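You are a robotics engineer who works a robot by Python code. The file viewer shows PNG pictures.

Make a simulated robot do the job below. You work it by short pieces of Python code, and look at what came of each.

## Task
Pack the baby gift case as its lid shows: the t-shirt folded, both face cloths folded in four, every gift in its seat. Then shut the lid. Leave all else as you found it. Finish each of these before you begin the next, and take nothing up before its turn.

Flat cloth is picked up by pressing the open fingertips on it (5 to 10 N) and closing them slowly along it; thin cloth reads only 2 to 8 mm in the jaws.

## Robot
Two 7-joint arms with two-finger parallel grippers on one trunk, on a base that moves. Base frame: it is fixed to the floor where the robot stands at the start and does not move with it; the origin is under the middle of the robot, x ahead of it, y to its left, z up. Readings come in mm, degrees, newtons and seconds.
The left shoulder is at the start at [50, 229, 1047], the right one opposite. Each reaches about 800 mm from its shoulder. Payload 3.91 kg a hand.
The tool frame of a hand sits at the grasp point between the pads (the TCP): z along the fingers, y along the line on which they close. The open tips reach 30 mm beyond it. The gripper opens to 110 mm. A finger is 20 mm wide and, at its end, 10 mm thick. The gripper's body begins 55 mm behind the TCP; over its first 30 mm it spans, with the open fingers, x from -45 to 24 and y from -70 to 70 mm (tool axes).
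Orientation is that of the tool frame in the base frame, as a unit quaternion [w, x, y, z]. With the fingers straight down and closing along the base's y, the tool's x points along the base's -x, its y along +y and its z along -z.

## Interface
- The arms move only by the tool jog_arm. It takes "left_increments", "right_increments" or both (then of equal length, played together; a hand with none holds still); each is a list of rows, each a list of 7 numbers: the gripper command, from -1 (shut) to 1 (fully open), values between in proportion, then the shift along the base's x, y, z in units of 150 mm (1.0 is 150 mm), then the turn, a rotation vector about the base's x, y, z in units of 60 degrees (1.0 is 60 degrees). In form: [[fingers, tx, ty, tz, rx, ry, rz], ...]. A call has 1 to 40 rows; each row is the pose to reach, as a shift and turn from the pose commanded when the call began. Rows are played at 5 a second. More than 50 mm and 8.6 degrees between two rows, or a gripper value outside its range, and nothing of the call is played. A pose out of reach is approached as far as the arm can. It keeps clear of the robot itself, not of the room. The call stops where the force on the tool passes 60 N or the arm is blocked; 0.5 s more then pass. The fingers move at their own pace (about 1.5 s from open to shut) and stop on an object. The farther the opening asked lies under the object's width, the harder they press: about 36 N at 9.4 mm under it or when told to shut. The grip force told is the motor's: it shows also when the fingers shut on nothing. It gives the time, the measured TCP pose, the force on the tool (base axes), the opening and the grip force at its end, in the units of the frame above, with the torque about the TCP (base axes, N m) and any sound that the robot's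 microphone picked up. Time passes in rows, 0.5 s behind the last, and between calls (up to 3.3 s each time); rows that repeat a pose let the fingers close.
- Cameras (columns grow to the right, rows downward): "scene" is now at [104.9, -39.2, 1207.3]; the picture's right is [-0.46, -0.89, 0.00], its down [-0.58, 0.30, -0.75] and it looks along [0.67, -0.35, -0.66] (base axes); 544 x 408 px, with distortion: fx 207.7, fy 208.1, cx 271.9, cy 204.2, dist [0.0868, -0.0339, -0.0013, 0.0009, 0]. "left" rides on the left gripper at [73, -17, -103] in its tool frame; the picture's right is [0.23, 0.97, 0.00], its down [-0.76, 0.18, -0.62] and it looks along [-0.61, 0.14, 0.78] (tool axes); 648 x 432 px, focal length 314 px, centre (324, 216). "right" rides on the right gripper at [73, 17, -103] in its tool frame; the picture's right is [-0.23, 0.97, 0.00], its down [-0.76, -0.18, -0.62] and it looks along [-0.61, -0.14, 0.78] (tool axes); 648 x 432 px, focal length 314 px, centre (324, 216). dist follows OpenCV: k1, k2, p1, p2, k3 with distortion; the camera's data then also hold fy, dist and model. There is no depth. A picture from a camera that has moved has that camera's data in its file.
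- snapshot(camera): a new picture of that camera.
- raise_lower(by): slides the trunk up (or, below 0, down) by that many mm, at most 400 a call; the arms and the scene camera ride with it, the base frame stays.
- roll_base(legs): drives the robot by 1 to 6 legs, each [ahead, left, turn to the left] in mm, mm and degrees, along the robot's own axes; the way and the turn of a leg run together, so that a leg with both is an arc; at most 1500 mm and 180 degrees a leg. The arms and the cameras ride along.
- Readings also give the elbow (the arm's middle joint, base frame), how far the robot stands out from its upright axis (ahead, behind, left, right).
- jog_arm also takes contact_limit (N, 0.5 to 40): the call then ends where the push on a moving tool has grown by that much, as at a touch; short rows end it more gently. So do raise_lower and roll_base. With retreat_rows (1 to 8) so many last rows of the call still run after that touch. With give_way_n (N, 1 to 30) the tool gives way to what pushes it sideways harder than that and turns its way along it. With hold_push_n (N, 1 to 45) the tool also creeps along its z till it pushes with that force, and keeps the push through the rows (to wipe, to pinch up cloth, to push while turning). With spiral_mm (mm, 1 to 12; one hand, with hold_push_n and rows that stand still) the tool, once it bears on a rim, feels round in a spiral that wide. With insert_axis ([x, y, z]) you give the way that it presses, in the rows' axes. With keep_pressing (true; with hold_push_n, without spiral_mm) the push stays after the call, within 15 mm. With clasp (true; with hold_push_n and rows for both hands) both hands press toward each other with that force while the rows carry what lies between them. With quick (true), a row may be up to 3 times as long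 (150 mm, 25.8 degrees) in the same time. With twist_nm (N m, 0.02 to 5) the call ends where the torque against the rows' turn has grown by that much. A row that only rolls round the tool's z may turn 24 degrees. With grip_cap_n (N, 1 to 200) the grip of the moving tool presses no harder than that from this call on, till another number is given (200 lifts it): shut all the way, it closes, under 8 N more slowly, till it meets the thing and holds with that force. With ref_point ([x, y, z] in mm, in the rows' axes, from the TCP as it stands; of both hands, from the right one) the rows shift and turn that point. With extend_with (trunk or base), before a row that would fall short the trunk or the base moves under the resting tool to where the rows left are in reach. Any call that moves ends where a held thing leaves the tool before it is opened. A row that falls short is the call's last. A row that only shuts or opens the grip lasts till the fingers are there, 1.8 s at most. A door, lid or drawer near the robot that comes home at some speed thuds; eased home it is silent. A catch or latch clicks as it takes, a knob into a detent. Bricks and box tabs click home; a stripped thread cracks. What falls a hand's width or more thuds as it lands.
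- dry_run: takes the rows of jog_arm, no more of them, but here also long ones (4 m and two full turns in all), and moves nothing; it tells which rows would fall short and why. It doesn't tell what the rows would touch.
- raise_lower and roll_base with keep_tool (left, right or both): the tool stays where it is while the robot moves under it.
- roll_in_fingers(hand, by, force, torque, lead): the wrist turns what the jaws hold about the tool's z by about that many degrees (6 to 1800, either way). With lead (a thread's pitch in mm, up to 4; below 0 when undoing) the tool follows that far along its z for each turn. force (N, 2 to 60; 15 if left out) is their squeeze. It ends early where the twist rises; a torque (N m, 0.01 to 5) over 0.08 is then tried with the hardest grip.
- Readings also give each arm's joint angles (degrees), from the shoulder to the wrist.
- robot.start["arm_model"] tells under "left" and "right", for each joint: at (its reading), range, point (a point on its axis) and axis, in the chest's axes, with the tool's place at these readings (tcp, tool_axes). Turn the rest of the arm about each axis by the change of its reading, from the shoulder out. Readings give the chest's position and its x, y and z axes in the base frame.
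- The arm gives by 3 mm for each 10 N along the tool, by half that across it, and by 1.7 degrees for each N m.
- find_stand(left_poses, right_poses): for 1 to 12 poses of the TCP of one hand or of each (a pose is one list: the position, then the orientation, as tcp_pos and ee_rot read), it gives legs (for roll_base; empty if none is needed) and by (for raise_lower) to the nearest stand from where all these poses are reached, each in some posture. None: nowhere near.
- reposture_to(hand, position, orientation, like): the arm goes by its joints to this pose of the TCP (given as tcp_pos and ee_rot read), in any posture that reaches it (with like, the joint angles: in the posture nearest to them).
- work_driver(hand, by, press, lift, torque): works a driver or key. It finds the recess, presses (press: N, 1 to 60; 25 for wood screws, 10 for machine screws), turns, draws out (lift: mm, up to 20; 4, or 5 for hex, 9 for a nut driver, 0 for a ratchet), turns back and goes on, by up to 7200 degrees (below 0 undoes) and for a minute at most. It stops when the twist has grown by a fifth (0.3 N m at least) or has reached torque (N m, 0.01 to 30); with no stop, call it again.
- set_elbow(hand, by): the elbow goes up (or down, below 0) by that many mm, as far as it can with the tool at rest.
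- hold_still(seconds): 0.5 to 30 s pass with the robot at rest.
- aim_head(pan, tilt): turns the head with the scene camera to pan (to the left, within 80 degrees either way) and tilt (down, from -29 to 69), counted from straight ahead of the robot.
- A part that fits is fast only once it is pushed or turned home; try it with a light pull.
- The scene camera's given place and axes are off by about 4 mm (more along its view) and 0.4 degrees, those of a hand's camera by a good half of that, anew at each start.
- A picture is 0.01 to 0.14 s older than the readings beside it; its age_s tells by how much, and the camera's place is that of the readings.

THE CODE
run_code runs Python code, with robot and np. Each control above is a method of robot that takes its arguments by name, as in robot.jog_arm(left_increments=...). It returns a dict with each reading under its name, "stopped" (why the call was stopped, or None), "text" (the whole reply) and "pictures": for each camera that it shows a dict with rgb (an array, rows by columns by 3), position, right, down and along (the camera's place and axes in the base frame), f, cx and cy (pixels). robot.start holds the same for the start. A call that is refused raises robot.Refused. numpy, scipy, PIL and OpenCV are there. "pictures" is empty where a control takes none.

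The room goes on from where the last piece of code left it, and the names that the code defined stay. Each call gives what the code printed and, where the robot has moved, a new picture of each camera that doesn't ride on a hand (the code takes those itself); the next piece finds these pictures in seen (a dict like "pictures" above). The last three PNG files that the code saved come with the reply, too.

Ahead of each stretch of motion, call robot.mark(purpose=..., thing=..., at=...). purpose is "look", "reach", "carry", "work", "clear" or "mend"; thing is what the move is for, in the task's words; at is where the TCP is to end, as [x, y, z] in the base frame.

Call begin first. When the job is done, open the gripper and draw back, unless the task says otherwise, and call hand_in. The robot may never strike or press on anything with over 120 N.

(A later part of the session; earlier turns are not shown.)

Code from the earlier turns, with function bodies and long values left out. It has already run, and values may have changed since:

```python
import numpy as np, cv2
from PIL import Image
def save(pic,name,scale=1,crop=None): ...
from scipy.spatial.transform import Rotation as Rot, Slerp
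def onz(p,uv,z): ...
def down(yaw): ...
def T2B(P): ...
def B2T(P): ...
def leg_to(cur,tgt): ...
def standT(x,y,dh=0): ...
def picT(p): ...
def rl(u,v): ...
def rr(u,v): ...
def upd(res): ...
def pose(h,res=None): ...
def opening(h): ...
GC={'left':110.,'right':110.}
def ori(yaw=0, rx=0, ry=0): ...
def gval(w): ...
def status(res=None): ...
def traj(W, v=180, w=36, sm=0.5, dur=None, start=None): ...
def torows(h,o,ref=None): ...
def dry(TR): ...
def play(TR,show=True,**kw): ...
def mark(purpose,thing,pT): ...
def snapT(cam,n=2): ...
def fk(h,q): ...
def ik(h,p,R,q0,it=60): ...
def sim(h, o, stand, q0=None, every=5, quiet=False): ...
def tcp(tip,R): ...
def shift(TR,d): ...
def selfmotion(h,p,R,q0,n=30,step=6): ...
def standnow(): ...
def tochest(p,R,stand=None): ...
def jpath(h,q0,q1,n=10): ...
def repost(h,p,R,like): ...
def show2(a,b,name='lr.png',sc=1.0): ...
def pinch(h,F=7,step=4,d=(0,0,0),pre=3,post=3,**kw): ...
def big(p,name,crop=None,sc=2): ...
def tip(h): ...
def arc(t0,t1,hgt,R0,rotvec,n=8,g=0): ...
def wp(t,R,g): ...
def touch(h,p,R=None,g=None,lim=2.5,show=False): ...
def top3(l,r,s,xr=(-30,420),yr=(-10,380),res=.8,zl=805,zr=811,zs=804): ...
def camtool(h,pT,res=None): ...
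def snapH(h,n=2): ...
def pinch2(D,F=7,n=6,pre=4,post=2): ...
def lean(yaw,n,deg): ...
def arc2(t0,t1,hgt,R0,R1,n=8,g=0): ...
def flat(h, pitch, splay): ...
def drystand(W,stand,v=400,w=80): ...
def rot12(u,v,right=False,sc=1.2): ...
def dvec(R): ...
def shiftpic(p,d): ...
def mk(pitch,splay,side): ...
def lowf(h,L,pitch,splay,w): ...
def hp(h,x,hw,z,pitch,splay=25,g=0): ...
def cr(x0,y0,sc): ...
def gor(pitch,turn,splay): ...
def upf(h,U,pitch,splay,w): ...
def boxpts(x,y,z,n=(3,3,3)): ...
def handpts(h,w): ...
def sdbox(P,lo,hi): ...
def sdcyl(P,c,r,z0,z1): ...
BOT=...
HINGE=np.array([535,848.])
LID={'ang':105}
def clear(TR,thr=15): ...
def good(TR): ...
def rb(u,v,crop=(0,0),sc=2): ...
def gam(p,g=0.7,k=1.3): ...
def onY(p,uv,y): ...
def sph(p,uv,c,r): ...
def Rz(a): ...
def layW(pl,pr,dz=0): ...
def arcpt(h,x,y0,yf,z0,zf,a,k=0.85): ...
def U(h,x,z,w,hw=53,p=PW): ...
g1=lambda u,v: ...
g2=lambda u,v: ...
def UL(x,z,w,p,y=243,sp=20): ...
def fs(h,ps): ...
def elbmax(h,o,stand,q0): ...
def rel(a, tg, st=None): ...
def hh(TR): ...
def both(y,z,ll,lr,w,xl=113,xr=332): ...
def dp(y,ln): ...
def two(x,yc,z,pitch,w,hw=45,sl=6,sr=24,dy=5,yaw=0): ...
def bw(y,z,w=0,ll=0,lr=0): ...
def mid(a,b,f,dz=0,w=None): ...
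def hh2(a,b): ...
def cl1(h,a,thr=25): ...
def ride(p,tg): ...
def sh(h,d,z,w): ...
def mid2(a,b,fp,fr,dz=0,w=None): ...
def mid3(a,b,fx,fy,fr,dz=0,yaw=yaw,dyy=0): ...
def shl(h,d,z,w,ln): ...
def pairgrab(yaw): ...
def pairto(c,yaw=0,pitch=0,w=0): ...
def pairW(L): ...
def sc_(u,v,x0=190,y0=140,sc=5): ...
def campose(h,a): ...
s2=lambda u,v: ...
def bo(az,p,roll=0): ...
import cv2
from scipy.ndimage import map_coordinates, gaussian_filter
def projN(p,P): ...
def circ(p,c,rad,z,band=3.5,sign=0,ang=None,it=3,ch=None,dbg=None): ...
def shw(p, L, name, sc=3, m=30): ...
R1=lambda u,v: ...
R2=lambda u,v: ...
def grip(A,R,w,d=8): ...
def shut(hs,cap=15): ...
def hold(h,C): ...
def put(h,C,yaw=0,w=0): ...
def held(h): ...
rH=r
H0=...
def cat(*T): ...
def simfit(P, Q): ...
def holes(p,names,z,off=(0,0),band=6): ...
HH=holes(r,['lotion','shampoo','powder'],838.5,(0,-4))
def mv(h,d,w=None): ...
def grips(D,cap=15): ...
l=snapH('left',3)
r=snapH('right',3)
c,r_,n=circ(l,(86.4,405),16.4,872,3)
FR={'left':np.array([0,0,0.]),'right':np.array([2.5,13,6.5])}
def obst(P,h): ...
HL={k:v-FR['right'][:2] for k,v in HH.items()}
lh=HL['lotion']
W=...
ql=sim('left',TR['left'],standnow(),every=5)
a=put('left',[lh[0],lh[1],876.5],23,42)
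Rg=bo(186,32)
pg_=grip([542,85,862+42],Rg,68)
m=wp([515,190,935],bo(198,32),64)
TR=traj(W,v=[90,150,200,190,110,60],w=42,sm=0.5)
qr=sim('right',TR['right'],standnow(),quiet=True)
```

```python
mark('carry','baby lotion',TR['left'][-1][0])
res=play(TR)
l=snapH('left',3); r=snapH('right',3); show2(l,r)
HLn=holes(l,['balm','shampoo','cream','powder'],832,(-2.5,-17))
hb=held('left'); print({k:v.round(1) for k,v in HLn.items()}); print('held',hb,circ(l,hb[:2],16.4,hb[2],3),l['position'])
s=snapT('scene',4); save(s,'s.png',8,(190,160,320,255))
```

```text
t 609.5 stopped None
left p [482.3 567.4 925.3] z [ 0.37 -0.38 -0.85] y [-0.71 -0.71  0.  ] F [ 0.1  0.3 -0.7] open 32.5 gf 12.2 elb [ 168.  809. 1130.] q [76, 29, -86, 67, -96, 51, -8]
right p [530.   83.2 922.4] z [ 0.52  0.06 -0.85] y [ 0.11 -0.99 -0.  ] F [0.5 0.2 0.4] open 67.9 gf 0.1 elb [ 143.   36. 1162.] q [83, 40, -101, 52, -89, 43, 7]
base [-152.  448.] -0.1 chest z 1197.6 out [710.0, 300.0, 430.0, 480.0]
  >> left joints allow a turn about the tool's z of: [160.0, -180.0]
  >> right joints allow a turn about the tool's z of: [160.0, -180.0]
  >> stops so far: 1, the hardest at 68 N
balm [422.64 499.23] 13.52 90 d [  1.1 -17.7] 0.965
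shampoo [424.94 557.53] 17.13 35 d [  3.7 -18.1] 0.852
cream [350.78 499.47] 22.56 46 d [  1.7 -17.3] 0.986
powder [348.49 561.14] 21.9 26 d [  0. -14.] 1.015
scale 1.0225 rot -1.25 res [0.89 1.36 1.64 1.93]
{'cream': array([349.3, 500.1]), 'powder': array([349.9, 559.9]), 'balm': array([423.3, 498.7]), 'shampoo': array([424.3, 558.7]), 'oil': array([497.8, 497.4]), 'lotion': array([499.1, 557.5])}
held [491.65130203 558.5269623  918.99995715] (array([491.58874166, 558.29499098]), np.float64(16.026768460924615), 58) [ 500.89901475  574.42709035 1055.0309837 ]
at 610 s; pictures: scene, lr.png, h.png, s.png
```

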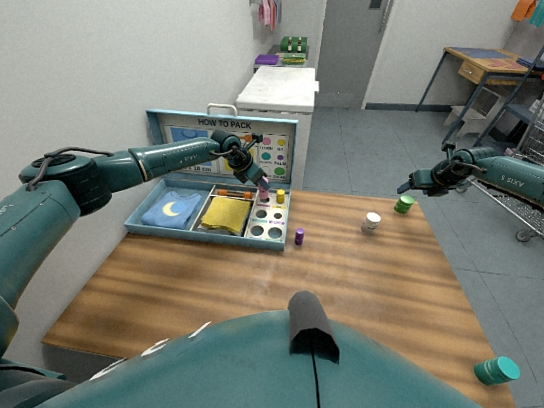

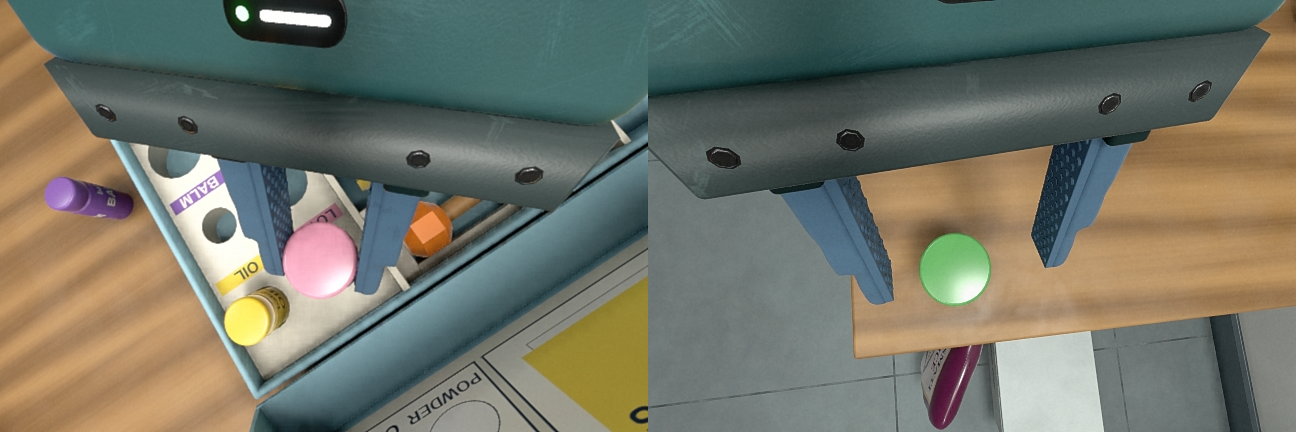

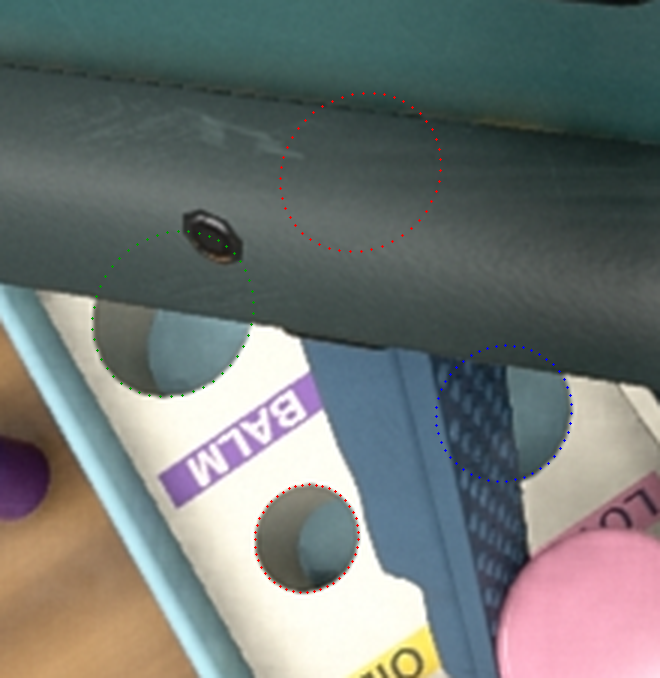

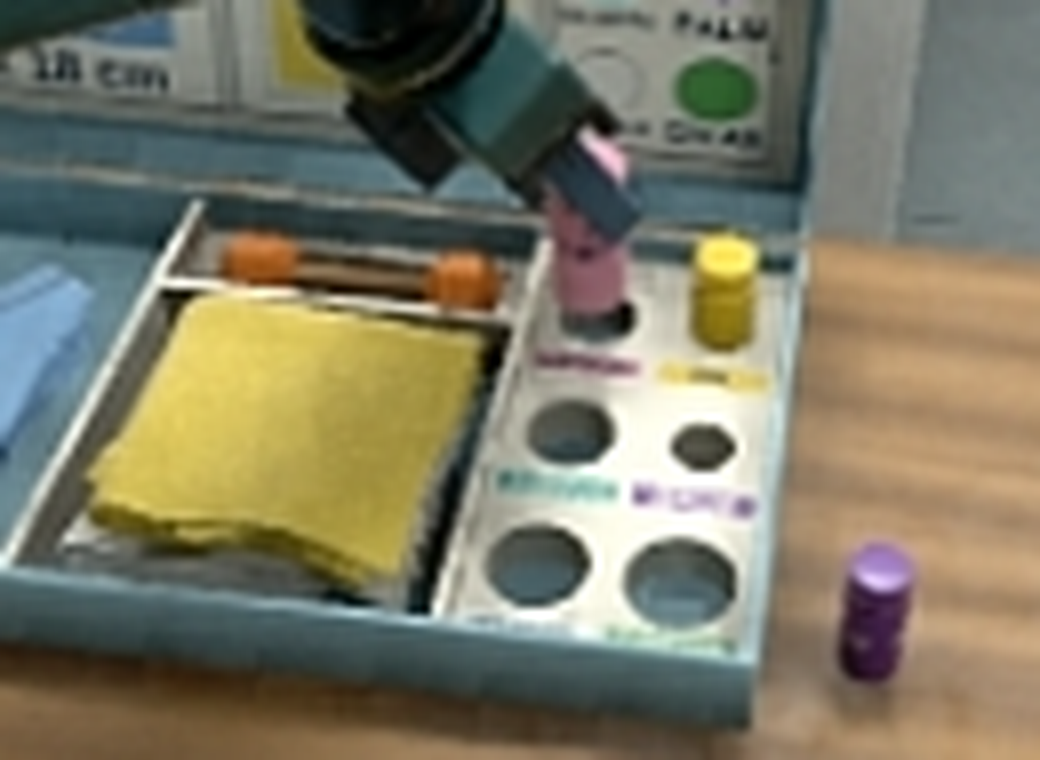

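```python
def orth(p,z,xr,yr,res):
    X,Y=np.meshgrid(np.arange(xr[0],xr[1],res),np.arange(yr[0],yr[1],res),indexing='ij')
    uv=projN(p,np.stack([X,Y,np.full_like(X,z)],-1)); img=np.asarray(p['rgb'],np.float32)
    return np.stack([map_coordinates(img[...,i],[uv[...,1],uv[...,0]],order=1,cval=0) for i in range(3)],-1)
def overlay(p,z,k,name,xr=(400,545),yr=(460,610),res=.2):
    # k: similarity from the reference tray (H0 frame) to this picture's frame
    A=orth(p,z,xr,yr,res)
    X,Y=np.meshgrid(np.arange(xr[0],xr[1],res),np.arange(yr[0],yr[1],res),indexing='ij'); q=((X+1j*Y)-k[1])/k[0]
    uv=projN(rH,np.stack([q.real,q.imag,np.full_like(X,838.5)],-1)); img=np.asarray(rH['rgb'],np.float32)
    B=np.stack([map_coordinates(img[...,i],[uv[...,1],uv[...,0]],order=1,cval=0) for i in range(3)],-1)
    e=cv2.Canny(cv2.GaussianBlur(B.astype(np.uint8),(0,0),2),18,40)>0
    A=A.copy(); A[e]=[255,0,0]
    Image.fromarray(A[::-1,::-1].astype(np.uint8)).resize((int(A.shape[1]*1.5),int(A.shape[0]*1.5))).save(name)
k0=0.985*np.exp(1j*np.radians(-0.3)); k=(k0,complex(422.64,499.23)-k0*complex(*H0['balm'][0]))
overlay(l,832,k,'ov.png')
q=k[0]*complex(*H0['lotion'][0])+k[1]; print(q)
for z in (855,860,865): print('green',z,circ(r,onz(r,R2(955,269),z)[:2],21,z,4))
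print(r['position'])
```

```text
(494.66770986678694+557.0700269788532j)
green 855 (array([548.22265913,  83.96722465]), np.float64(20.533939727193577), 73)
green 860 (array([548.00836758,  83.60102561]), np.float64(20.01623719986656), 75)
green 865 (array([547.80037656,  83.2576165 ]), np.float64(19.475841187374694), 75)
[ 540.18189761   71.03415142 1045.05716045]
at 610 s; pictures: ov.png
```

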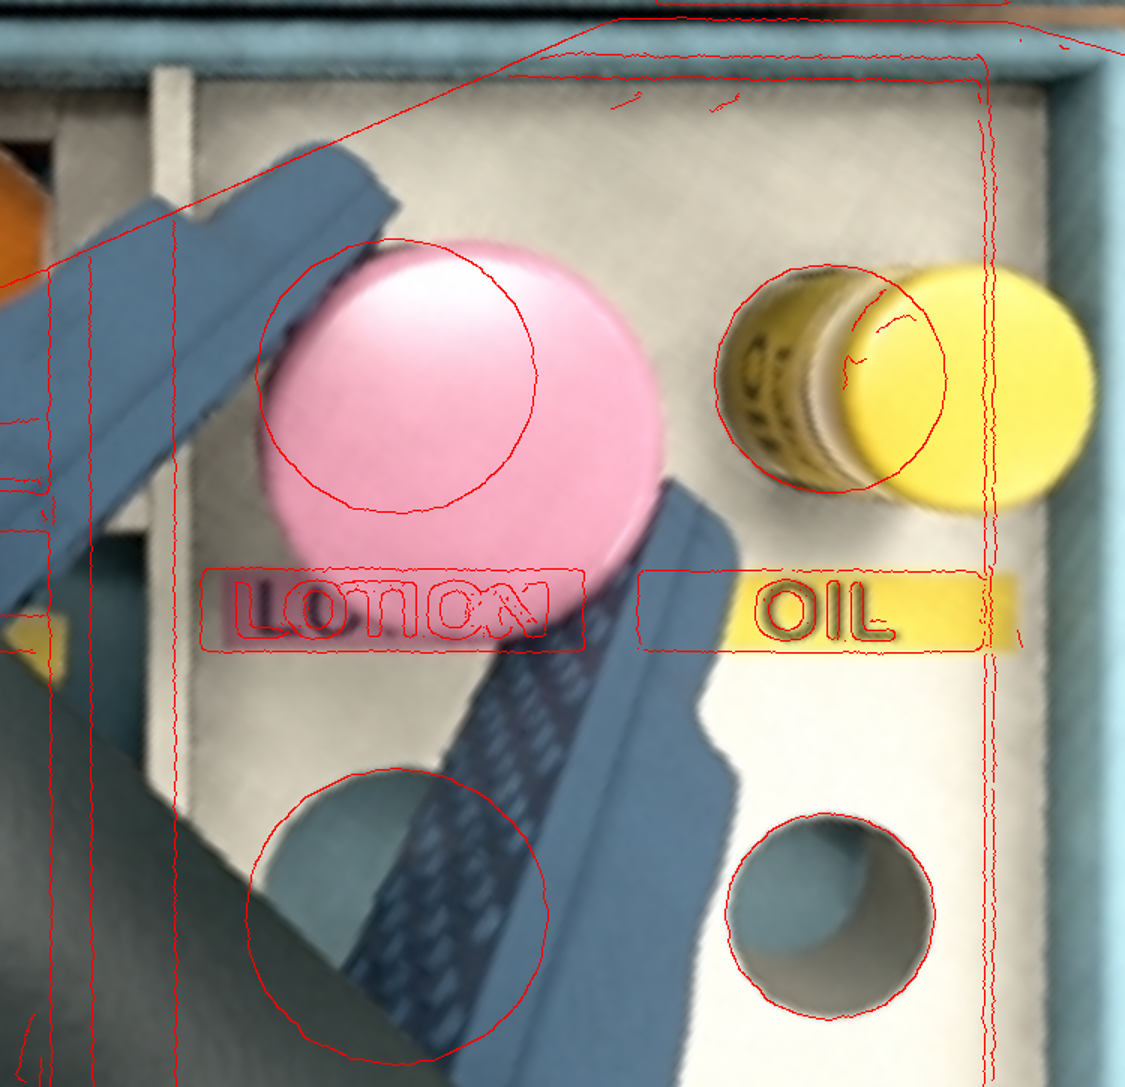

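```python
g=grip([548.1,83.8,851],Rg,62)
d=np.array([2.9,-3.1,0])
W={'left':[mv('left',d+[0,0,-6]),mv('left',d+[0,0,-46])],'right':[mid((*pose('right'),68),g,.14),g]}
TR=traj(W,v=[25,24],sm=0.2)
clear(TR,12)
mark('carry','baby lotion',TR['left'][-1][0])
res=play(TR,contact_limit=4); print(held('left'))
l=snapH('left',3); r=snapH('right',3); show2(l,r)
for z in (855,860,865): print('green',z,circ(r,(548,83.8),20.3,z,3))
```

```text
clear left 13 {}
clear right 13 {('fing', 'green'): (3.9, 13)}
t 612.9 stopped stopped in row 13 (left hand): the force on the tool changed by as much as was asked; the commanded pose now lies on the row's line, as far along as the tool got
left p [485.2 563.6 882.1] z [ 0.37 -0.38 -0.85] y [-0.71 -0.71  0.  ] F [0.3 0.1 0.2] open 32.5 gf 12.6 elb [ 168.  795. 1109.] q [72, 26, -87, 62, -96, 47, -11]
right p [536.3  83.9 871.2] z [ 0.53  0.05 -0.85] y [ 0.1 -1.  -0. ] F [ 0.3 -0.2  0.1] open 62.0 gf 0.0 elb [ 153.   59. 1131.] q [76, 35, -99, 42, -86, 38, 2]
base [-152.  448.] -0.1 chest z 1197.5 out [710.0, 300.0, 410.0, 450.0]
  >> left joints allow a turn about the tool's z of: [160.0, -180.0]
  >> right joints allow a turn about the tool's z of: [170.0, -170.0]
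  >> stops so far: 1, the hardest at 68 N
  >> stopped in row 13 (left hand): the force on the tool changed by as much as was asked; the commanded pose now lies on the row's line, as far along as the tool got
[494.57630309 554.76794083 875.82318513]
green 855 (array([547.71626588,  84.3486221 ]), np.float64(20.863547669623657), 60)
green 860 (array([547.6025687 ,  83.74056693]), np.float64(20.13915770769769), 61)
green 865 (array([547.56998056,  83.25009288]), np.float64(19.380177892847946), 63)
at 613 s; pictures: scene, lr.png
```

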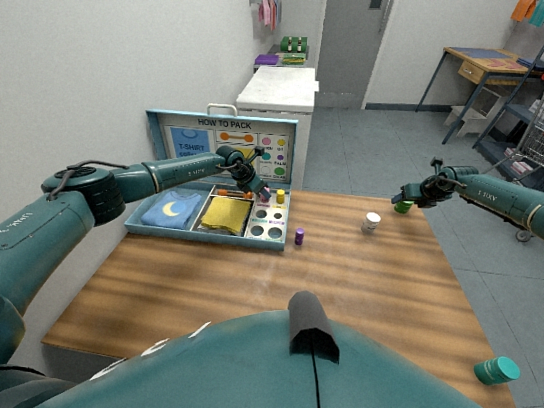

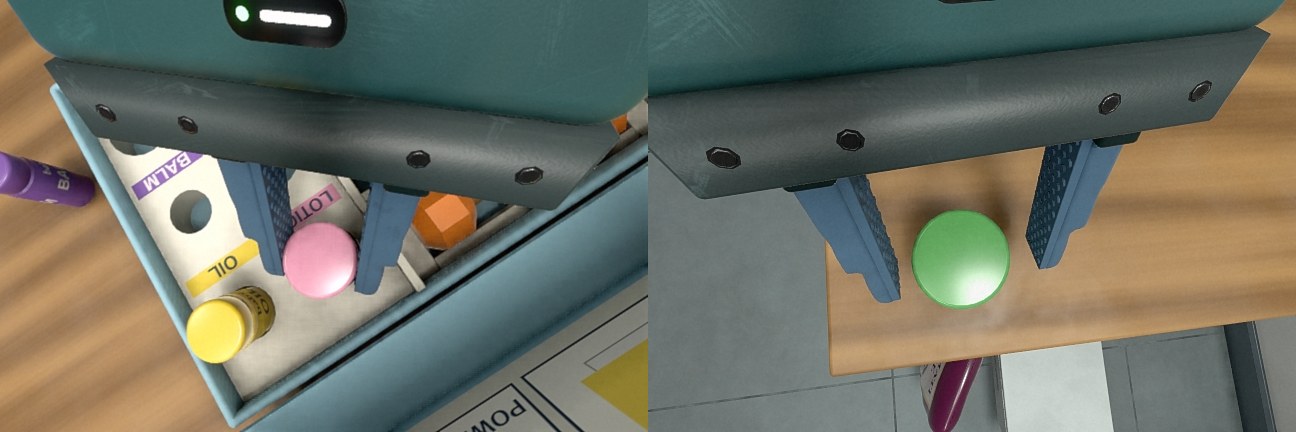

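```python
mark('clear','baby lotion',pose('left')[0])
res=grips({'left':42,'right':0})
r=snapH('right',3)
c,r_,n=circ(r,(547.6,83.5),19.75,862.5,3); print(c,r_,n); hold('right',[c[0],c[1],862.5])
l=snapH('left',3)
HL={'lotion':np.array([494.6,555]),'balm':np.array([422.6,499.2]),'oil':np.array([494.4,498.8])}
BOT['oil']=(HL['oil'],13.7,76); BOT['lotion']=(HL['lotion'],16.5,76); BOT.pop('green')
print([onz(l,R1(15,175),z).round() for z in (858,862,866)])
Rv=bo(113,32); pv=grip([345,426,862+36],Rv,52)
W={'left':[mv('left',[-4,4,42],44),mv('left',[-25,-5,62],46),wp([400,490,925],bo(122,32),50),mid(wp([400,490,925],bo(122,32),50),pv,.7,8),pv],
   'right':[put('right',[547,85,900]),put('right',[535,100,935],10),put('right',[480,170,948],38),put('right',[410,240,945],68),put('right',[385,262,940],78)]}
TR=traj(W,v=[90,140,180,150,80],w=42,sm=0.5)
print(good(TR)); clear(TR,20); hh(TR)
qr=sim('right',TR['right'],standnow(),every=6); sim('right',[put('right',[350,513,910],84),put('right',[350,513,867],84)],standnow(),q0=qr,every=1)
a=put('right',[349.8,513.3,867],84,47); print(cl1('right',a))
```

```text
t 614.5 stopped None
left p [485.2 563.6 882.2] z [ 0.37 -0.38 -0.85] y [-0.71 -0.71  0.  ] F [ 0.3  0.4 -0.1] open 42.5 gf 0.1 elb [ 168.  795. 1109.] q [72, 26, -87, 62, -96, 47, -11]
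right p [536.4  83.8 871.4] z [ 0.53  0.05 -0.85] y [ 0.1 -1.  -0. ] F [ 0.3 -0.4  0.3] open 40.6 gf 12.7 elb [ 153.   59. 1131.] q [76, 35, -99, 42, -86, 38, 2]
base [-152.  448.] -0.1 chest z 1197.6 out [710.0, 300.0, 410.0, 450.0]
  >> left joints allow a turn about the tool's z of: [160.0, -180.0]
  >> right joints allow a turn about the tool's z of: [170.0, -170.0]
  >> stops so far: 1, the hardest at 68 N
[547.30241631  86.04914623] 19.695633040748962 60
[array([355., 432., 858.]), array([359., 436., 862.]), array([363., 439., 866.])]
dry 16 rows: every row is in reach
True
clear left 16 {('fing', 'case'): (12.4, 1), ('fing', 'oil'): (15.6, 1), ('fing', 'lotion'): (3.9, 3)}
clear right 16 {}
hand-hand 111
right 0 [536.  84. 875.] q [77, 35, -99, 42, -86, 39, 2] err 0.0 0.0 elb [ 152.   58. 1133.] wr [ 436.   74. 1036.]
right 6 [499. 128. 950.] q [83, 46, -95, 62, -81, 48, -17] err 0.0 0.0 elb [ 123.   12. 1168.] wr [ 411.   78. 1111.]
right 12 [404. 232. 953.] q [80, 48, -90, 78, -69, 60, -53] err 0.0 0.0 elb [ 112.    2. 1159.] wr [ 378.  134. 1113.]
right 15 [385. 251. 949.] q [79, 47, -90, 80, -68, 63, -59] err 0.0 0.0 elb [ 115.    5. 1156.] wr [ 374.  150. 1110.]
right 0 [351. 502. 919.] q [79, 16, -95, 76, -80, 52, -36] err 0.0 0.0 elb [ 192.  152. 1138.] wr [ 350.  401. 1080.]
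right 1 [351. 502. 876.] q [75, 15, -97, 72, -81, 49, -40] err 0.0 0.0 elb [ 188.  160. 1115.] wr [ 350.  401. 1037.]
{('fing', 'case'): 4.9}
at 615 s; pictures: scene
```

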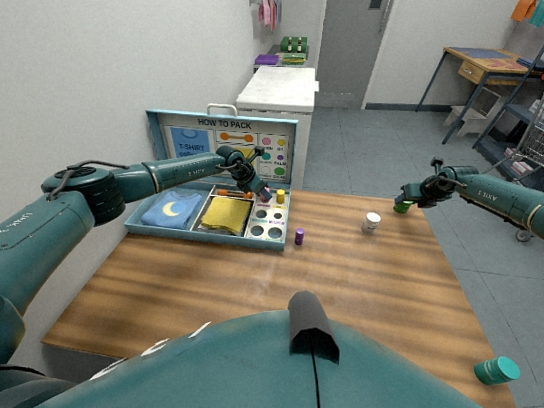

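```python
W['right']=[put('right',[547,85,902]),put('right',[535,100,940],10),put('right',[480,170,954],38),put('right',[410,240,952],68),put('right',[385,262,948],78)]
TR=traj(W,v=[90,140,180,150,80],w=42,sm=0.5)
mark('reach','baby balm',pv[0])
res=play(TR)
l=snapH('left',3); r=snapH('right',3); show2(l,r)
```

```text
t 618.2 stopped None
left p [340.2 436.6 916.2] z [ 0.21 -0.48 -0.85] y [-0.92 -0.4  -0.  ] F [ 0.   0.5 -0.1] open 51.5 gf 0.0 elb [ 171.  797. 1121.] q [75, 26, -91, 93, -105, 51, 2]
right p [385.4 250.2 956.6] z [ 0.06  0.53 -0.85] y [ 0.99 -0.11 -0.  ] F [ 0.5 -0.1 -0.5] open 40.6 gf 12.7 elb [ 115.    5. 1160.] q [80, 48, -90, 81, -68, 63, -59]
base [-152.  448.] -0.1 chest z 1197.4 out [590.0, 300.0, 410.0, 510.0]
  >> left joints allow a turn about the tool's z of: [170.0, -210.0]
  >> right joints allow a turn about the tool's z of: [250.0, -110.0]
  >> stops so far: 1, the hardest at 68 N
at 618 s; pictures: scene, lr.png
```

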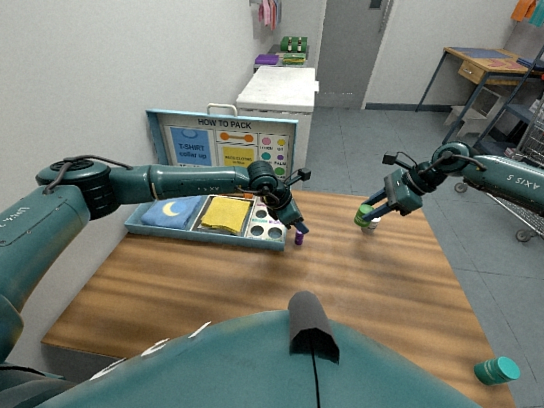

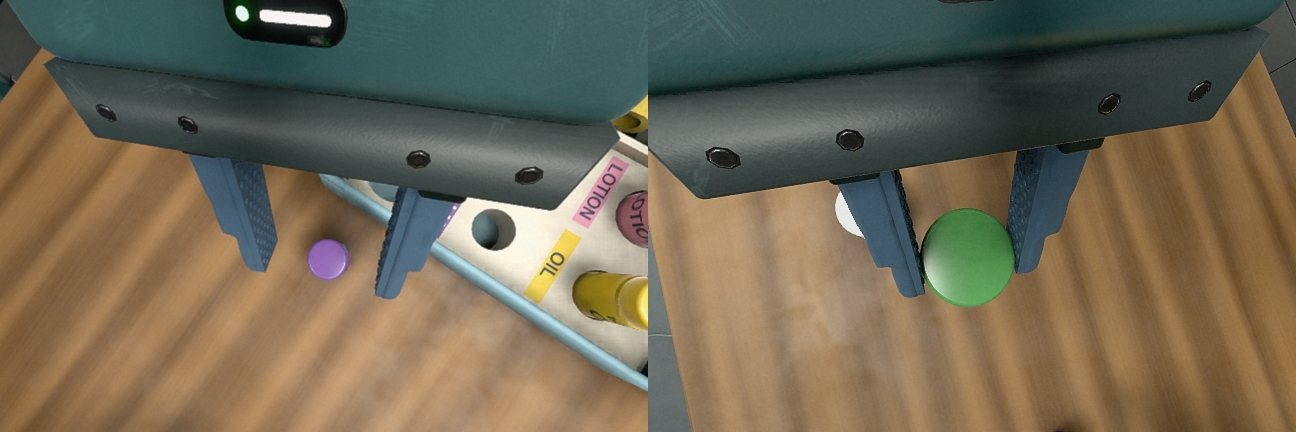

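```python
lv=l
for z in (856,861,866): print('purple',z,circ(l,onz(l,R1(328,259),z)[:2],11.8,z,3))
print(circ(l,(422.6,499),13.5,832,5,1))
c=circ(l,onz(l,R1(328,259),861)[:2],11.8,861,3)[0]
g=grip([c[0],c[1],849],Rv,42)
TR=traj({'left':[g]},v=70,sm=0.3)
BOT['purple']=(c,12.5,61)
assert good(TR); clear(TR,15)
mark('reach','baby balm',g[0])
res=play(TR)
l=snapH('left',3); big(l,'bl.png',(180,140,470,340),3)
for z in (856,861,866): print('purple',z,circ(l,c,11.8,z,3))
```

```text
purple 856 (array([343.65007978, 423.40705332]), np.float64(11.472769712080712), 75)
purple 861 (array([344.04018698, 423.84452896]), np.float64(11.221749437488189), 76)
purple 866 (array([344.46772862, 424.15138367]), np.float64(10.911369165762645), 75)
(array([419.91804906, 499.07413099]), np.float64(13.494406184454553), 90)
dry 5 rows: every row is in reach
clear left 5 {('fing', 'purple'): (8.5, 5), ('fing', 'case'): (11.7, 5)}
t 619.6 stopped None
left p [339.7 434.4 867.9] z [ 0.21 -0.49 -0.85] y [-0.92 -0.39  0.  ] F [0.  0.4 0.1] open 42.2 gf 0.1 elb [ 166.  789. 1095.] q [70, 24, -93, 89, -108, 46, -1]
right p [385.3 250.2 956.4] z [ 0.06  0.53 -0.85] y [ 0.99 -0.11 -0.  ] F [ 0.3 -0.3 -0.7] open 40.6 gf 12.8 elb [ 115.    5. 1160.] q [80, 48, -90, 81, -68, 63, -59]
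base [-152.  448.] -0.1 chest z 1197.5 out [590.0, 300.0, 400.0, 510.0]
  >> left joints allow a turn about the tool's z of: [170.0, -210.0]
  >> stops so far: 1, the hardest at 68 N
purple 856 (array([344.00668203, 423.19926832]), np.float64(11.490190148093689), 66)
purple 861 (array([345.51859083, 424.04890011]), np.float64(11.930978814350238), 62)
purple 866 (array([346.04913217, 424.45436569]), np.float64(11.52472632612209), 61)
at 620 s; pictures: scene, bl.png
```

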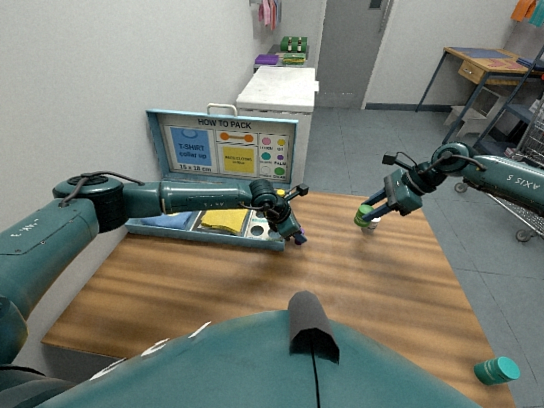

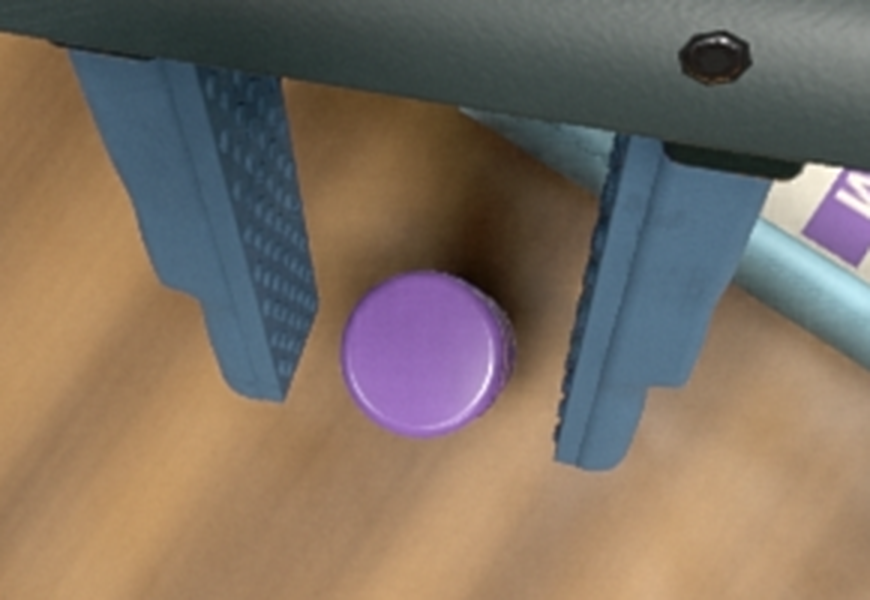

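```python
res=grips({'left':0})
l=snapH('left',3); c,r_,n=circ(l,(344,423.3),11.45,857,1.2); print(c,r_,n); shw(l,[(c,r_,857)],'h.png',6,40)
hold('left',[c[0],c[1],857]); BOT.pop('purple')
bh=np.array([422,499.2])
W=[put('left',[c[0],c[1],895]),put('left',[360,438,922]),put('left',[412,490,924]),put('left',[bh[0],bh[1],912]),put('left',[bh[0],bh[1],902])]
TR=traj({'left':W},v=[90,110,130,80,50],sm=0.4)
assert good(TR); clear(TR,15); hh(TR)
mark('carry','baby balm',W[-1][0])
res=play(TR)
l=snapH('left',3); big(l,'bl.png',None,1.6)
hb=held('left'); print('held',hb,circ(l,hb[:2],11.45,hb[2],1.2),l['position'])
k0=0.97*np.exp(1j*np.radians(-0.3)); k=(k0,complex(*bh)-k0*complex(*H0['balm'][0]))
overlay(l,832,k,'ov.png',xr=(330,480),yr=(455,600))
```

```text
t 621.0 stopped None
left p [339.8 434.7 867.5] z [ 0.21 -0.49 -0.85] y [-0.92 -0.39  0.  ] F [0.3 0.6 0.2] open 23.9 gf 12.6 elb [ 166.  789. 1095.] q [70, 24, -93, 88, -108, 46, -1]
right p [385.3 250.3 956.4] z [ 0.06  0.53 -0.85] y [ 0.99 -0.11 -0.  ] F [ 0.5 -0.1 -0.6] open 40.6 gf 12.6 elb [ 115.    5. 1160.] q [80, 48, -90, 81, -68, 63, -59]
base [-152.  448.] -0.1 chest z 1197.4 out [590.0, 300.0, 400.0, 510.0]
  >> left joints allow a turn about the tool's z of: [170.0, -210.0]
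  >> stops so far: 1, the hardest at 68 N
[344.39433765 423.17408726] 11.328777198142351 61
dry 11 rows: every row is in reach
clear left 11 {}
hand-hand 117
t 623.5 stopped None
left p [417.7 511.3 912.6] z [ 0.21 -0.49 -0.84] y [-0.92 -0.39  0.  ] F [ 0.   0.4 -0.2] open 23.9 gf 13.0 elb [ 163.  811. 1116.] q [73, 29, -86, 76, -91, 53, -25]
right p [385.4 250.2 956.4] z [ 0.06  0.53 -0.85] y [ 0.99 -0.11 -0.  ] F [ 0.5 -0.2 -0.7] open 40.6 gf 12.3 elb [ 115.    5. 1160.] q [80, 48, -90, 81, -68, 63, -59]
base [-152.  448.] -0.1 chest z 1197.4 out [620.0, 300.0, 430.0, 510.0]
  >> left joints allow a turn about the tool's z of: [140.0, -190.0]
  >> stops so far: 1, the hardest at 68 N
held [422.34180396 499.83639533 902.12361853] (array([422.7932138 , 500.04687133]), np.float64(12.216668345645635), 64) [ 436.63426197  511.84945681 1042.43394003]
at 624 s; pictures: scene, h.png, bl.png, ov.png
```

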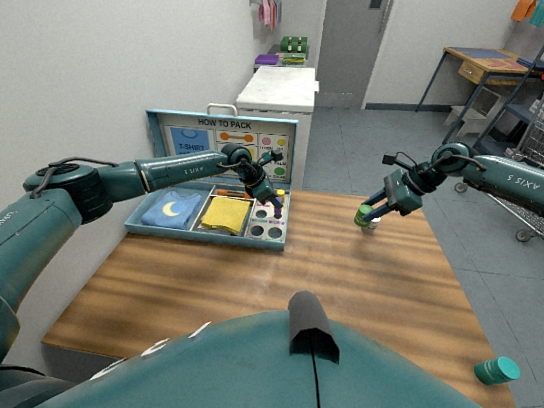

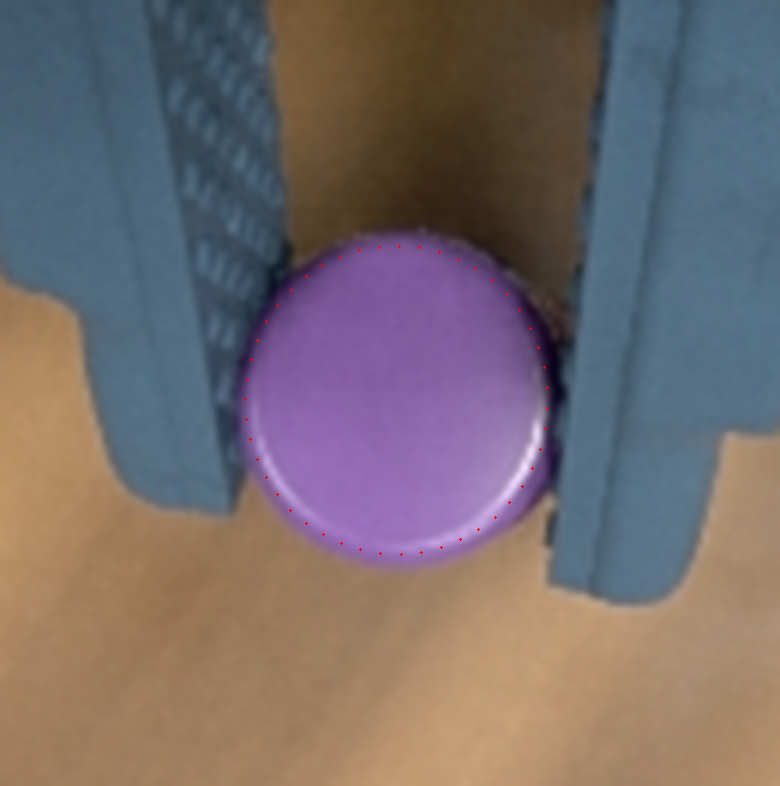

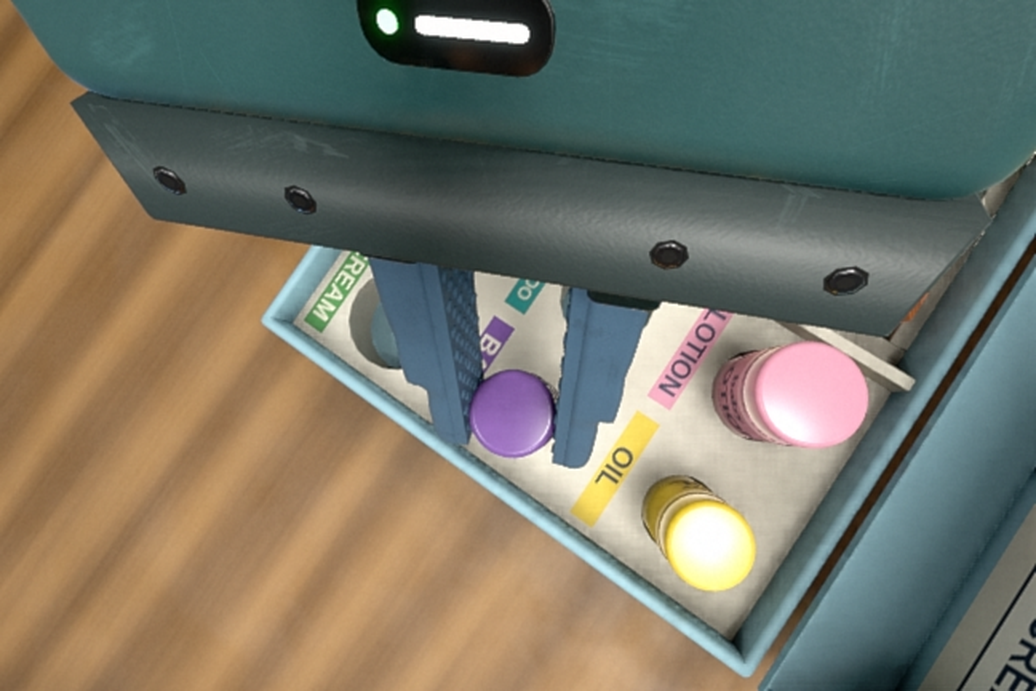

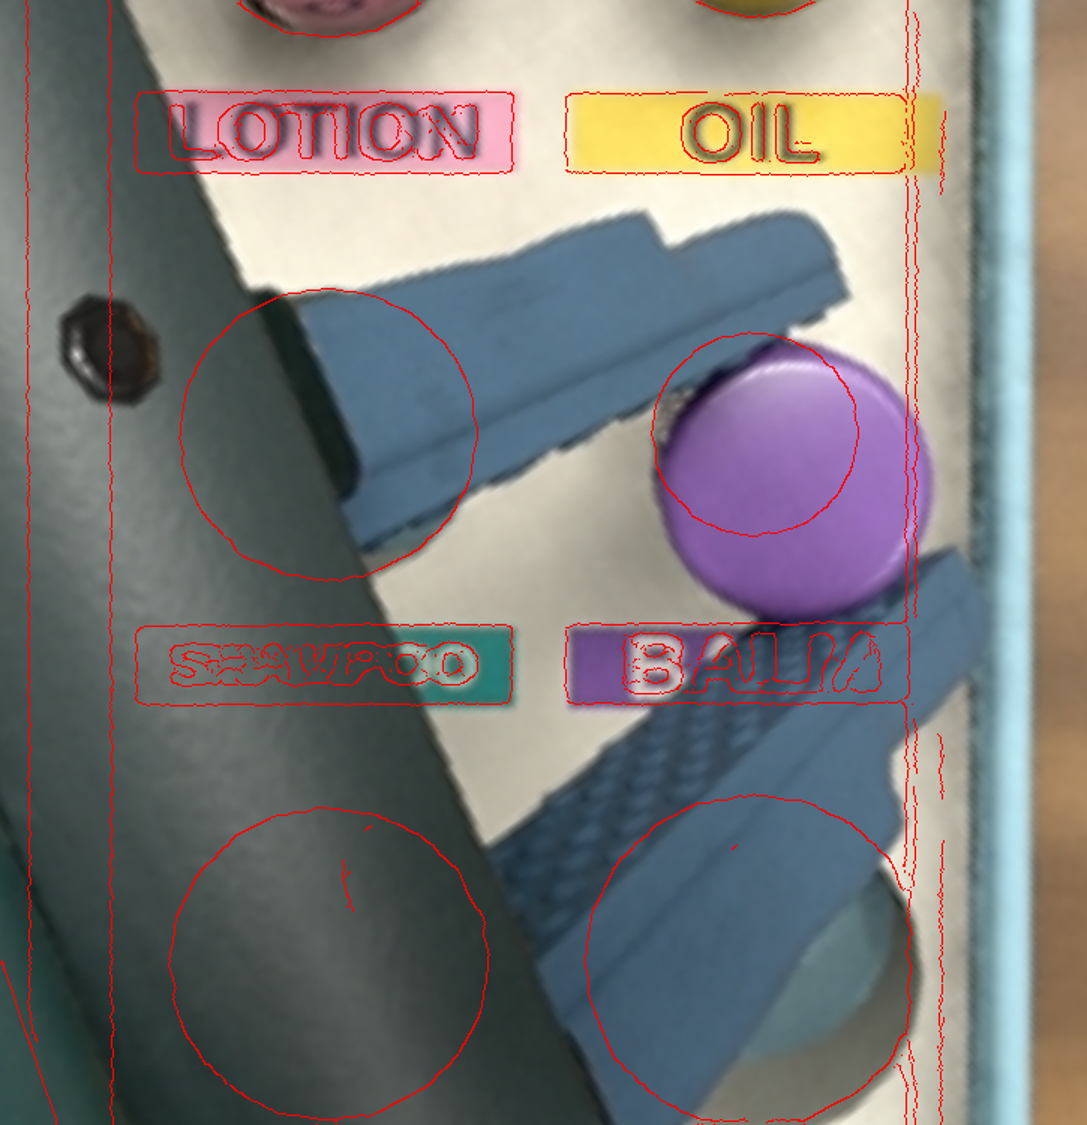

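```python
d=np.array([-0.8,-0.8,0])
TR=traj({'left':[mv('left',d+[0,0,-6]),mv('left',d+[0,0,-45])]},v=[25,24],sm=0.2)
clear(TR,10)
mark('carry','baby balm',TR['left'][-1][0])
res=play(TR,contact_limit=4); print(held('left'))
l=snapH('left',2); big(l,'bl.png',None,1.3)
```

```text
clear left 11 {('fing', 'case'): (4.9, 11)}
t 626.4 stopped stopped in row 11 (left hand): the force on the tool changed by as much as was asked; the commanded pose now lies on the row's line, as far along as the tool got
left p [416.8 510.4 872.1] z [ 0.21 -0.49 -0.84] y [-0.92 -0.39  0.  ] F [-0.1  0.3  0.4] open 23.9 gf 13.4 elb [ 161.  802. 1096.] q [69, 27, -86, 73, -92, 49, -28]
right p [385.2 250.2 956.3] z [ 0.06  0.53 -0.85] y [ 0.99 -0.11 -0.  ] F [ 0.2 -0.2 -0.8] open 40.6 gf 12.9 elb [ 115.    5. 1160.] q [80, 48, -90, 81, -68, 63, -59]
base [-152.  448.] -0.1 chest z 1197.4 out [620.0, 300.0, 420.0, 510.0]
  >> left joints allow a turn about the tool's z of: [140.0, -200.0]
  >> stops so far: 1, the hardest at 68 N
  >> stopped in row 11 (left hand): the force on the tool changed by as much as was asked; the commanded pose now lies on the row's line, as far along as the tool got
[421.35727198 498.89794087 861.62361853]
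at 626 s; pictures: scene, bl.png
```

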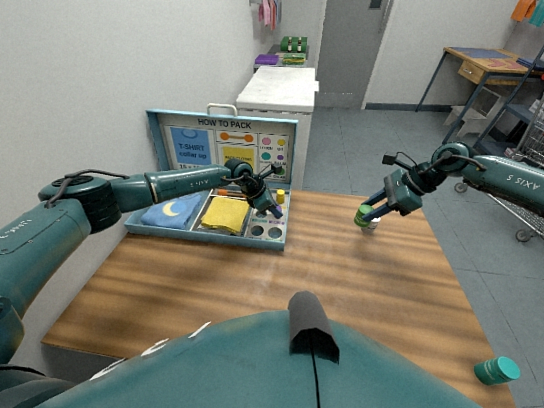

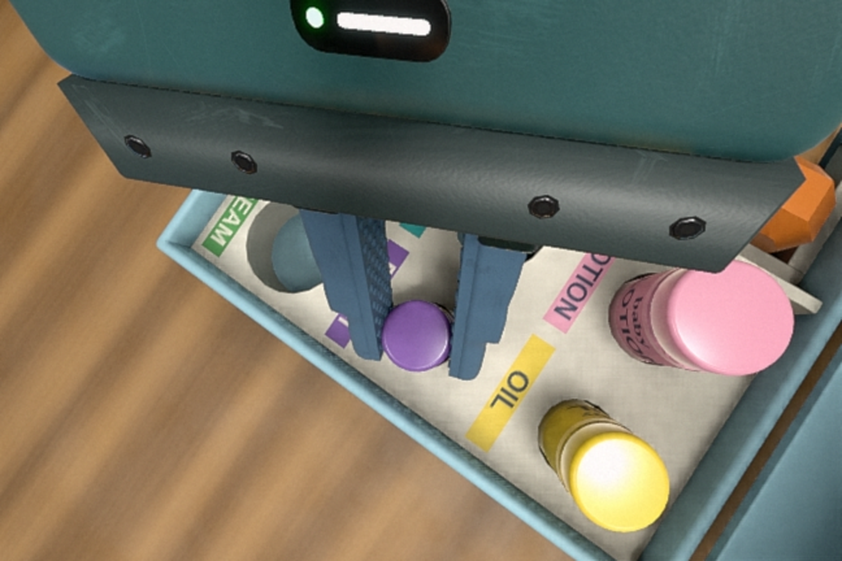

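```python
mark('clear','baby balm',pose('left')[0])
res=grips({'left':31})
BOT['balm']=((421.5,499),12.2,61)
Rh=flat('left',45,0); park=wp([556,713,1150],Rh,26)
ch=HH['cream']
m1=wp([425,560,975],Rot.concatenate([bo(113,32),Rh]).mean([.75,.25]),30); m2=wp([470,660,1090],Rot.concatenate([bo(113,32),Rh]).mean([.25,.75]),28)
W={'left':[mv('left',[-2,5,45],32),m1,m2,mid(m2,park,.8,3),park],
   'right':[put('right',[380,285,947],79),put('right',[368,370,945],82),put('right',[354,475,940],84),put('right',[ch[0],ch[1],926],84),put('right',[ch[0],ch[1],908],84)]}
TR=traj(W,v=[90,160,180,140,60],w=42,sm=0.5)
print(dry(TR)['text']); clear(TR,25); hh(TR)
ql=sim('left',TR['left'],standnow(),every=5)
def arcp(ang,p,w=0,B=np.array([620,1098.]),a0=105,Hn=None,y=713,d=10):
    Hn=HINGE if Hn is None else Hn; t=np.radians(a0-ang); v=B-Hn
    b=Hn+np.array([v[0]*np.cos(t)-v[1]*np.sin(t),v[0]*np.sin(t)+v[1]*np.cos(t)])
    return grip([b[0],y,b[1]],flat('left',p,0),w,d)
sim('left',[arcp(a,45+20*(105-a)/105) for a in range(105,-1,-7)],standnow(),q0=ql,every=3)
```

```text
t 627.0 stopped None
left p [416.8 510.4 872. ] z [ 0.21 -0.49 -0.84] y [-0.92 -0.39  0.  ] F [ 0.1  0.3 -0.1] open 30.7 gf 0.1 elb [ 161.  802. 1096.] q [69, 27, -86, 73, -92, 49, -28]
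right p [385.3 250.3 956.5] z [ 0.06  0.53 -0.85] y [ 0.99 -0.11 -0.  ] F [ 0.1 -0.2 -0.9] open 40.6 gf 13.0 elb [ 115.    5. 1160.] q [80, 48, -90, 81, -68, 63, -59]
base [-152.  448.] -0.1 chest z 1197.4 out [620.0, 300.0, 420.0, 510.0]
  >> left joints allow a turn about the tool's z of: [140.0, -200.0]
  >> stops so far: 1, the hardest at 68 N
dry 18 rows: every row is in reach
every row is in reach
clear left 18 {('fing', 'case'): (8.5, 1), ('fing', 'balm'): (3.2, 1)}
clear right 18 {}
hand-hand 114
left 0 [417. 511. 876.] q [69, 28, -86, 73, -92, 49, -27] err 0.0 0.0 elb [ 161.  805. 1098.] wr [ 377.  605. 1036.]
left 5 [415. 551. 971.] q [80, 36, -86, 86, -95, 58, -22] err 0.0 0.0 elb [ 154.  845. 1152.] wr [ 362.  629. 1136.]
left 10 [ 450.  651. 1099.] q [95, 45, -87, 92, -107, 68, -32] err 0.0 0.0 elb [ 128.  882. 1220.] wr [ 344.  675. 1255.]
left 15 [ 527.  708. 1167.] q [100, 40, -87, 74, -110, 65, -51] err 0.3 0.0 elb [ 142.  862. 1244.] wr [ 395.  710. 1303.]
left 17 [ 535.  713. 1171.] q [101, 39, -87, 72, -111, 64, -53] err 0.0 0.0 elb [ 144.  858. 1245.] wr [ 400.  713. 1306.]
left 0 [ 606.  713. 1112.] q [94, 26, -87, 45, -108, 53, -66] err 0.1 0.0 elb [ 183.  794. 1218.] wr [ 471.  713. 1246.]
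left 3 [ 510.  713. 1125.] q [97, 46, -91, 86, -120, 58, -42] err 0.0 0.0 elb [ 123.  888. 1224.] wr [ 366.  713. 1250.]
left 6 [ 415.  713. 1103.] q [95, 61, -92, 113, -133, 62, -26] err 0.0 0.0 elb [  64.  939. 1211.] wr [ 263.  713. 1217.]
left 9 [ 334.  713. 1048.] q [86, 71, -96, 132, -153, 63, -11] err 0.0 0.0 elb [  15.  965. 1188.] wr [ 175.  713. 1152.]
left 11 [293. 713. 997.] q [-2, 40, -6, 137, -163, 72, -55] err 11.6 4.5 elb [ -80.  926. 1011.] wr [ 128.  725. 1094.]
left 12 [278. 713. 968.] q [-7, -12, 16, 137, -163, 70, -112] err 6.2 5.3 elb [-121.  621.  893.] wr [ 109.  723. 1057.]
left 15 [253. 713. 874.] q [-19, -21, 20, 127, -155, 46, -132] err 0.1 0.0 elb [-181.  571.  916.] wr [ 81. 713. 954.]
at 627 s; pictures: scene
```

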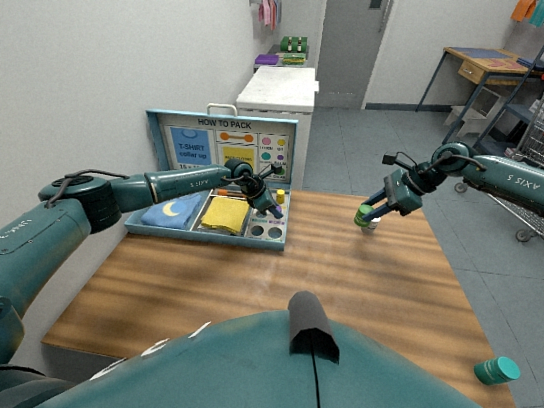

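```python
def arcp(ang,p,w=0,s=0,B=np.array([620,1098.]),a0=105,Hn=None,y=713,d=10):
    Hn=HINGE if Hn is None else Hn; t=np.radians(a0-ang); v=B-Hn
    b=Hn+np.array([v[0]*np.cos(t)-v[1]*np.sin(t),v[0]*np.sin(t)+v[1]*np.cos(t)])
    return grip([b[0],y,b[1]],flat('left',p,-s),w,d)
for s_ in (0,15,25,35):
  for p0,p1 in ((48,30),(48,40),(50,50)):
    for y in (705,):
        o=[arcp(a,p0+(p1-p0)*(105-a)/105,0,s_,y=y) for a in np.arange(105,-1,-3.5)]
        m,e,q=elbmax('left',o,standnow(),ql); print(s_,p0,p1,y,m,e,q.round())
```

```text
0 48 30 705 959 0.4 [  75.   66. -105.  126. -145.   61.  -11.]
0 48 40 705 964 0.4 [  40.   67.  -74.  129. -163.   64.  -14.]
0 50 50 705 967 20.7 [ -13.  -15.   17.  130. -163.   67. -116.]
15 48 30 705 927 0.4 [  79.   54. -112.  125. -146.   81.   -1.]
15 48 40 705 930 0.3 [  82.   53. -122.  128. -160.   81.   12.]
15 50 50 705 931 2.2 [  97.   37. -146.  128. -163.   83.   39.]
25 48 30 705 897 0.3 [  81.   45. -115.  122. -144.   92.    5.]
25 48 40 705 899 0.4 [  81.   44. -122.  124. -155.   94.   16.]
25 50 50 705 899 0.4 [  88.   36. -137.  125. -161.   95.   34.]
35 48 30 705 863 0.4 [  81.   37. -117.  116. -140.  101.    9.]
35 48 40 705 863 0.4 [  81.   36. -122.  119. -148.  103.   20.]
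35 50 50 705 863 0.4 [  82.   32. -130.  119. -155.  106.   32.]
at 627 s; pictures: none, as the robot has not moved
```

```python
a=arcp(105,48,26,28,y=708); Rh=a[1]; park=(a[0]-Rh.apply([0,0,72]),Rh,26); print(park[0])
m1=wp([425,560,975],Rot.concatenate([bo(113,32),Rh]).mean([.78,.22]),30); m2=wp([480,650,1085],Rot.concatenate([bo(113,32),Rh]).mean([.3,.7]),28)
W['left']=[mv('left',[-2,5,45],32),m1,m2,mid(m2,park,.8,3),park]
TR=traj(W,v=[90,160,180,140,60],w=42,sm=0.5)
assert good(TR); clear(TR,25); g_=hh(TR)
ql=sim('left',TR['left'],standnow(),every=5)
assert g_>40
mark('carry','baby cream',TR['right'][-1][0])
res=play(TR)
l=snapH('left',3); r=snapH('right',3); show2(l,r)
hb=held('right'); print('held',hb,circ(r,hb[:2],19.7,hb[2],1.5),r['position'])
k0=0.985*np.exp(1j*np.radians(-0.3)); k=(k0,complex(*ch)-k0*complex(*H0['cream'][0]))
overlay(r,838.5,k,'ov.png',xr=(295,455),yr=(465,610))
```

```text
[ 559.63347     664.80861622 1152.35426775]
dry 18 rows: every row is in reach
clear left 18 {('fing', 'case'): (8.5, 1), ('fing', 'balm'): (3.2, 1)}
clear right 18 {}
hand-hand 74
left 0 [417. 511. 876.] q [69, 28, -86, 73, -92, 49, -27] err 0.0 0.0 elb [ 161.  805. 1098.] wr [ 377.  605. 1036.]
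left 5 [416. 550. 973.] q [81, 35, -87, 85, -96, 60, -18] err 0.0 0.0 elb [ 158.  839. 1158.] wr [ 364.  620. 1142.]
left 10 [ 457.  630. 1091.] q [100, 33, -95, 87, -113, 80, -17] err 0.0 0.0 elb [ 163.  829. 1242.] wr [ 357.  600. 1250.]
left 15 [ 551.  663. 1150.] q [104, 19, -102, 61, -126, 78, -30] err 0.0 0.0 elb [ 188.  759. 1264.] wr [ 427.  577. 1266.]
left 17 [ 560.  665. 1152.] q [103, 17, -103, 58, -127, 77, -31] err 0.0 0.0 elb [ 190.  750. 1263.] wr [ 435.  576. 1265.]
t 631.1 stopped None
left p [ 559.5  664.1 1152.4] z [ 0.66  0.47 -0.59] y [-0.67  0.   -0.75] F [ 0.5 -0.  -0.3] open 27.9 gf 0.0 elb [ 190.  749. 1263.] q [103, 17, -103, 58, -128, 78, -31]
right p [351.3 502.2 916.7] z [ 0.    0.53 -0.85] y [ 1.   -0.01 -0.  ] F [ 0.2 -0.1 -0.5] open 40.6 gf 12.8 elb [ 192.  153. 1137.] q [79, 16, -96, 76, -80, 52, -36]
base [-152.  448.] -0.1 chest z 1197.2 out [750.0, 300.0, 370.0, 360.0]
  >> left joints allow a turn about the tool's z of: [140.0, -220.0]
  >> right joints allow a turn about the tool's z of: [250.0, -130.0]
  >> stops so far: 1, the hardest at 68 N
held [350.19232586 513.23217826 907.81351193] (array([351.08586354, 514.71004029]), np.float64(20.4059368621273), 51) [ 365.9340454   510.59828796 1039.47033139]
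at 631 s; pictures: scene, lr.png, ov.png
```

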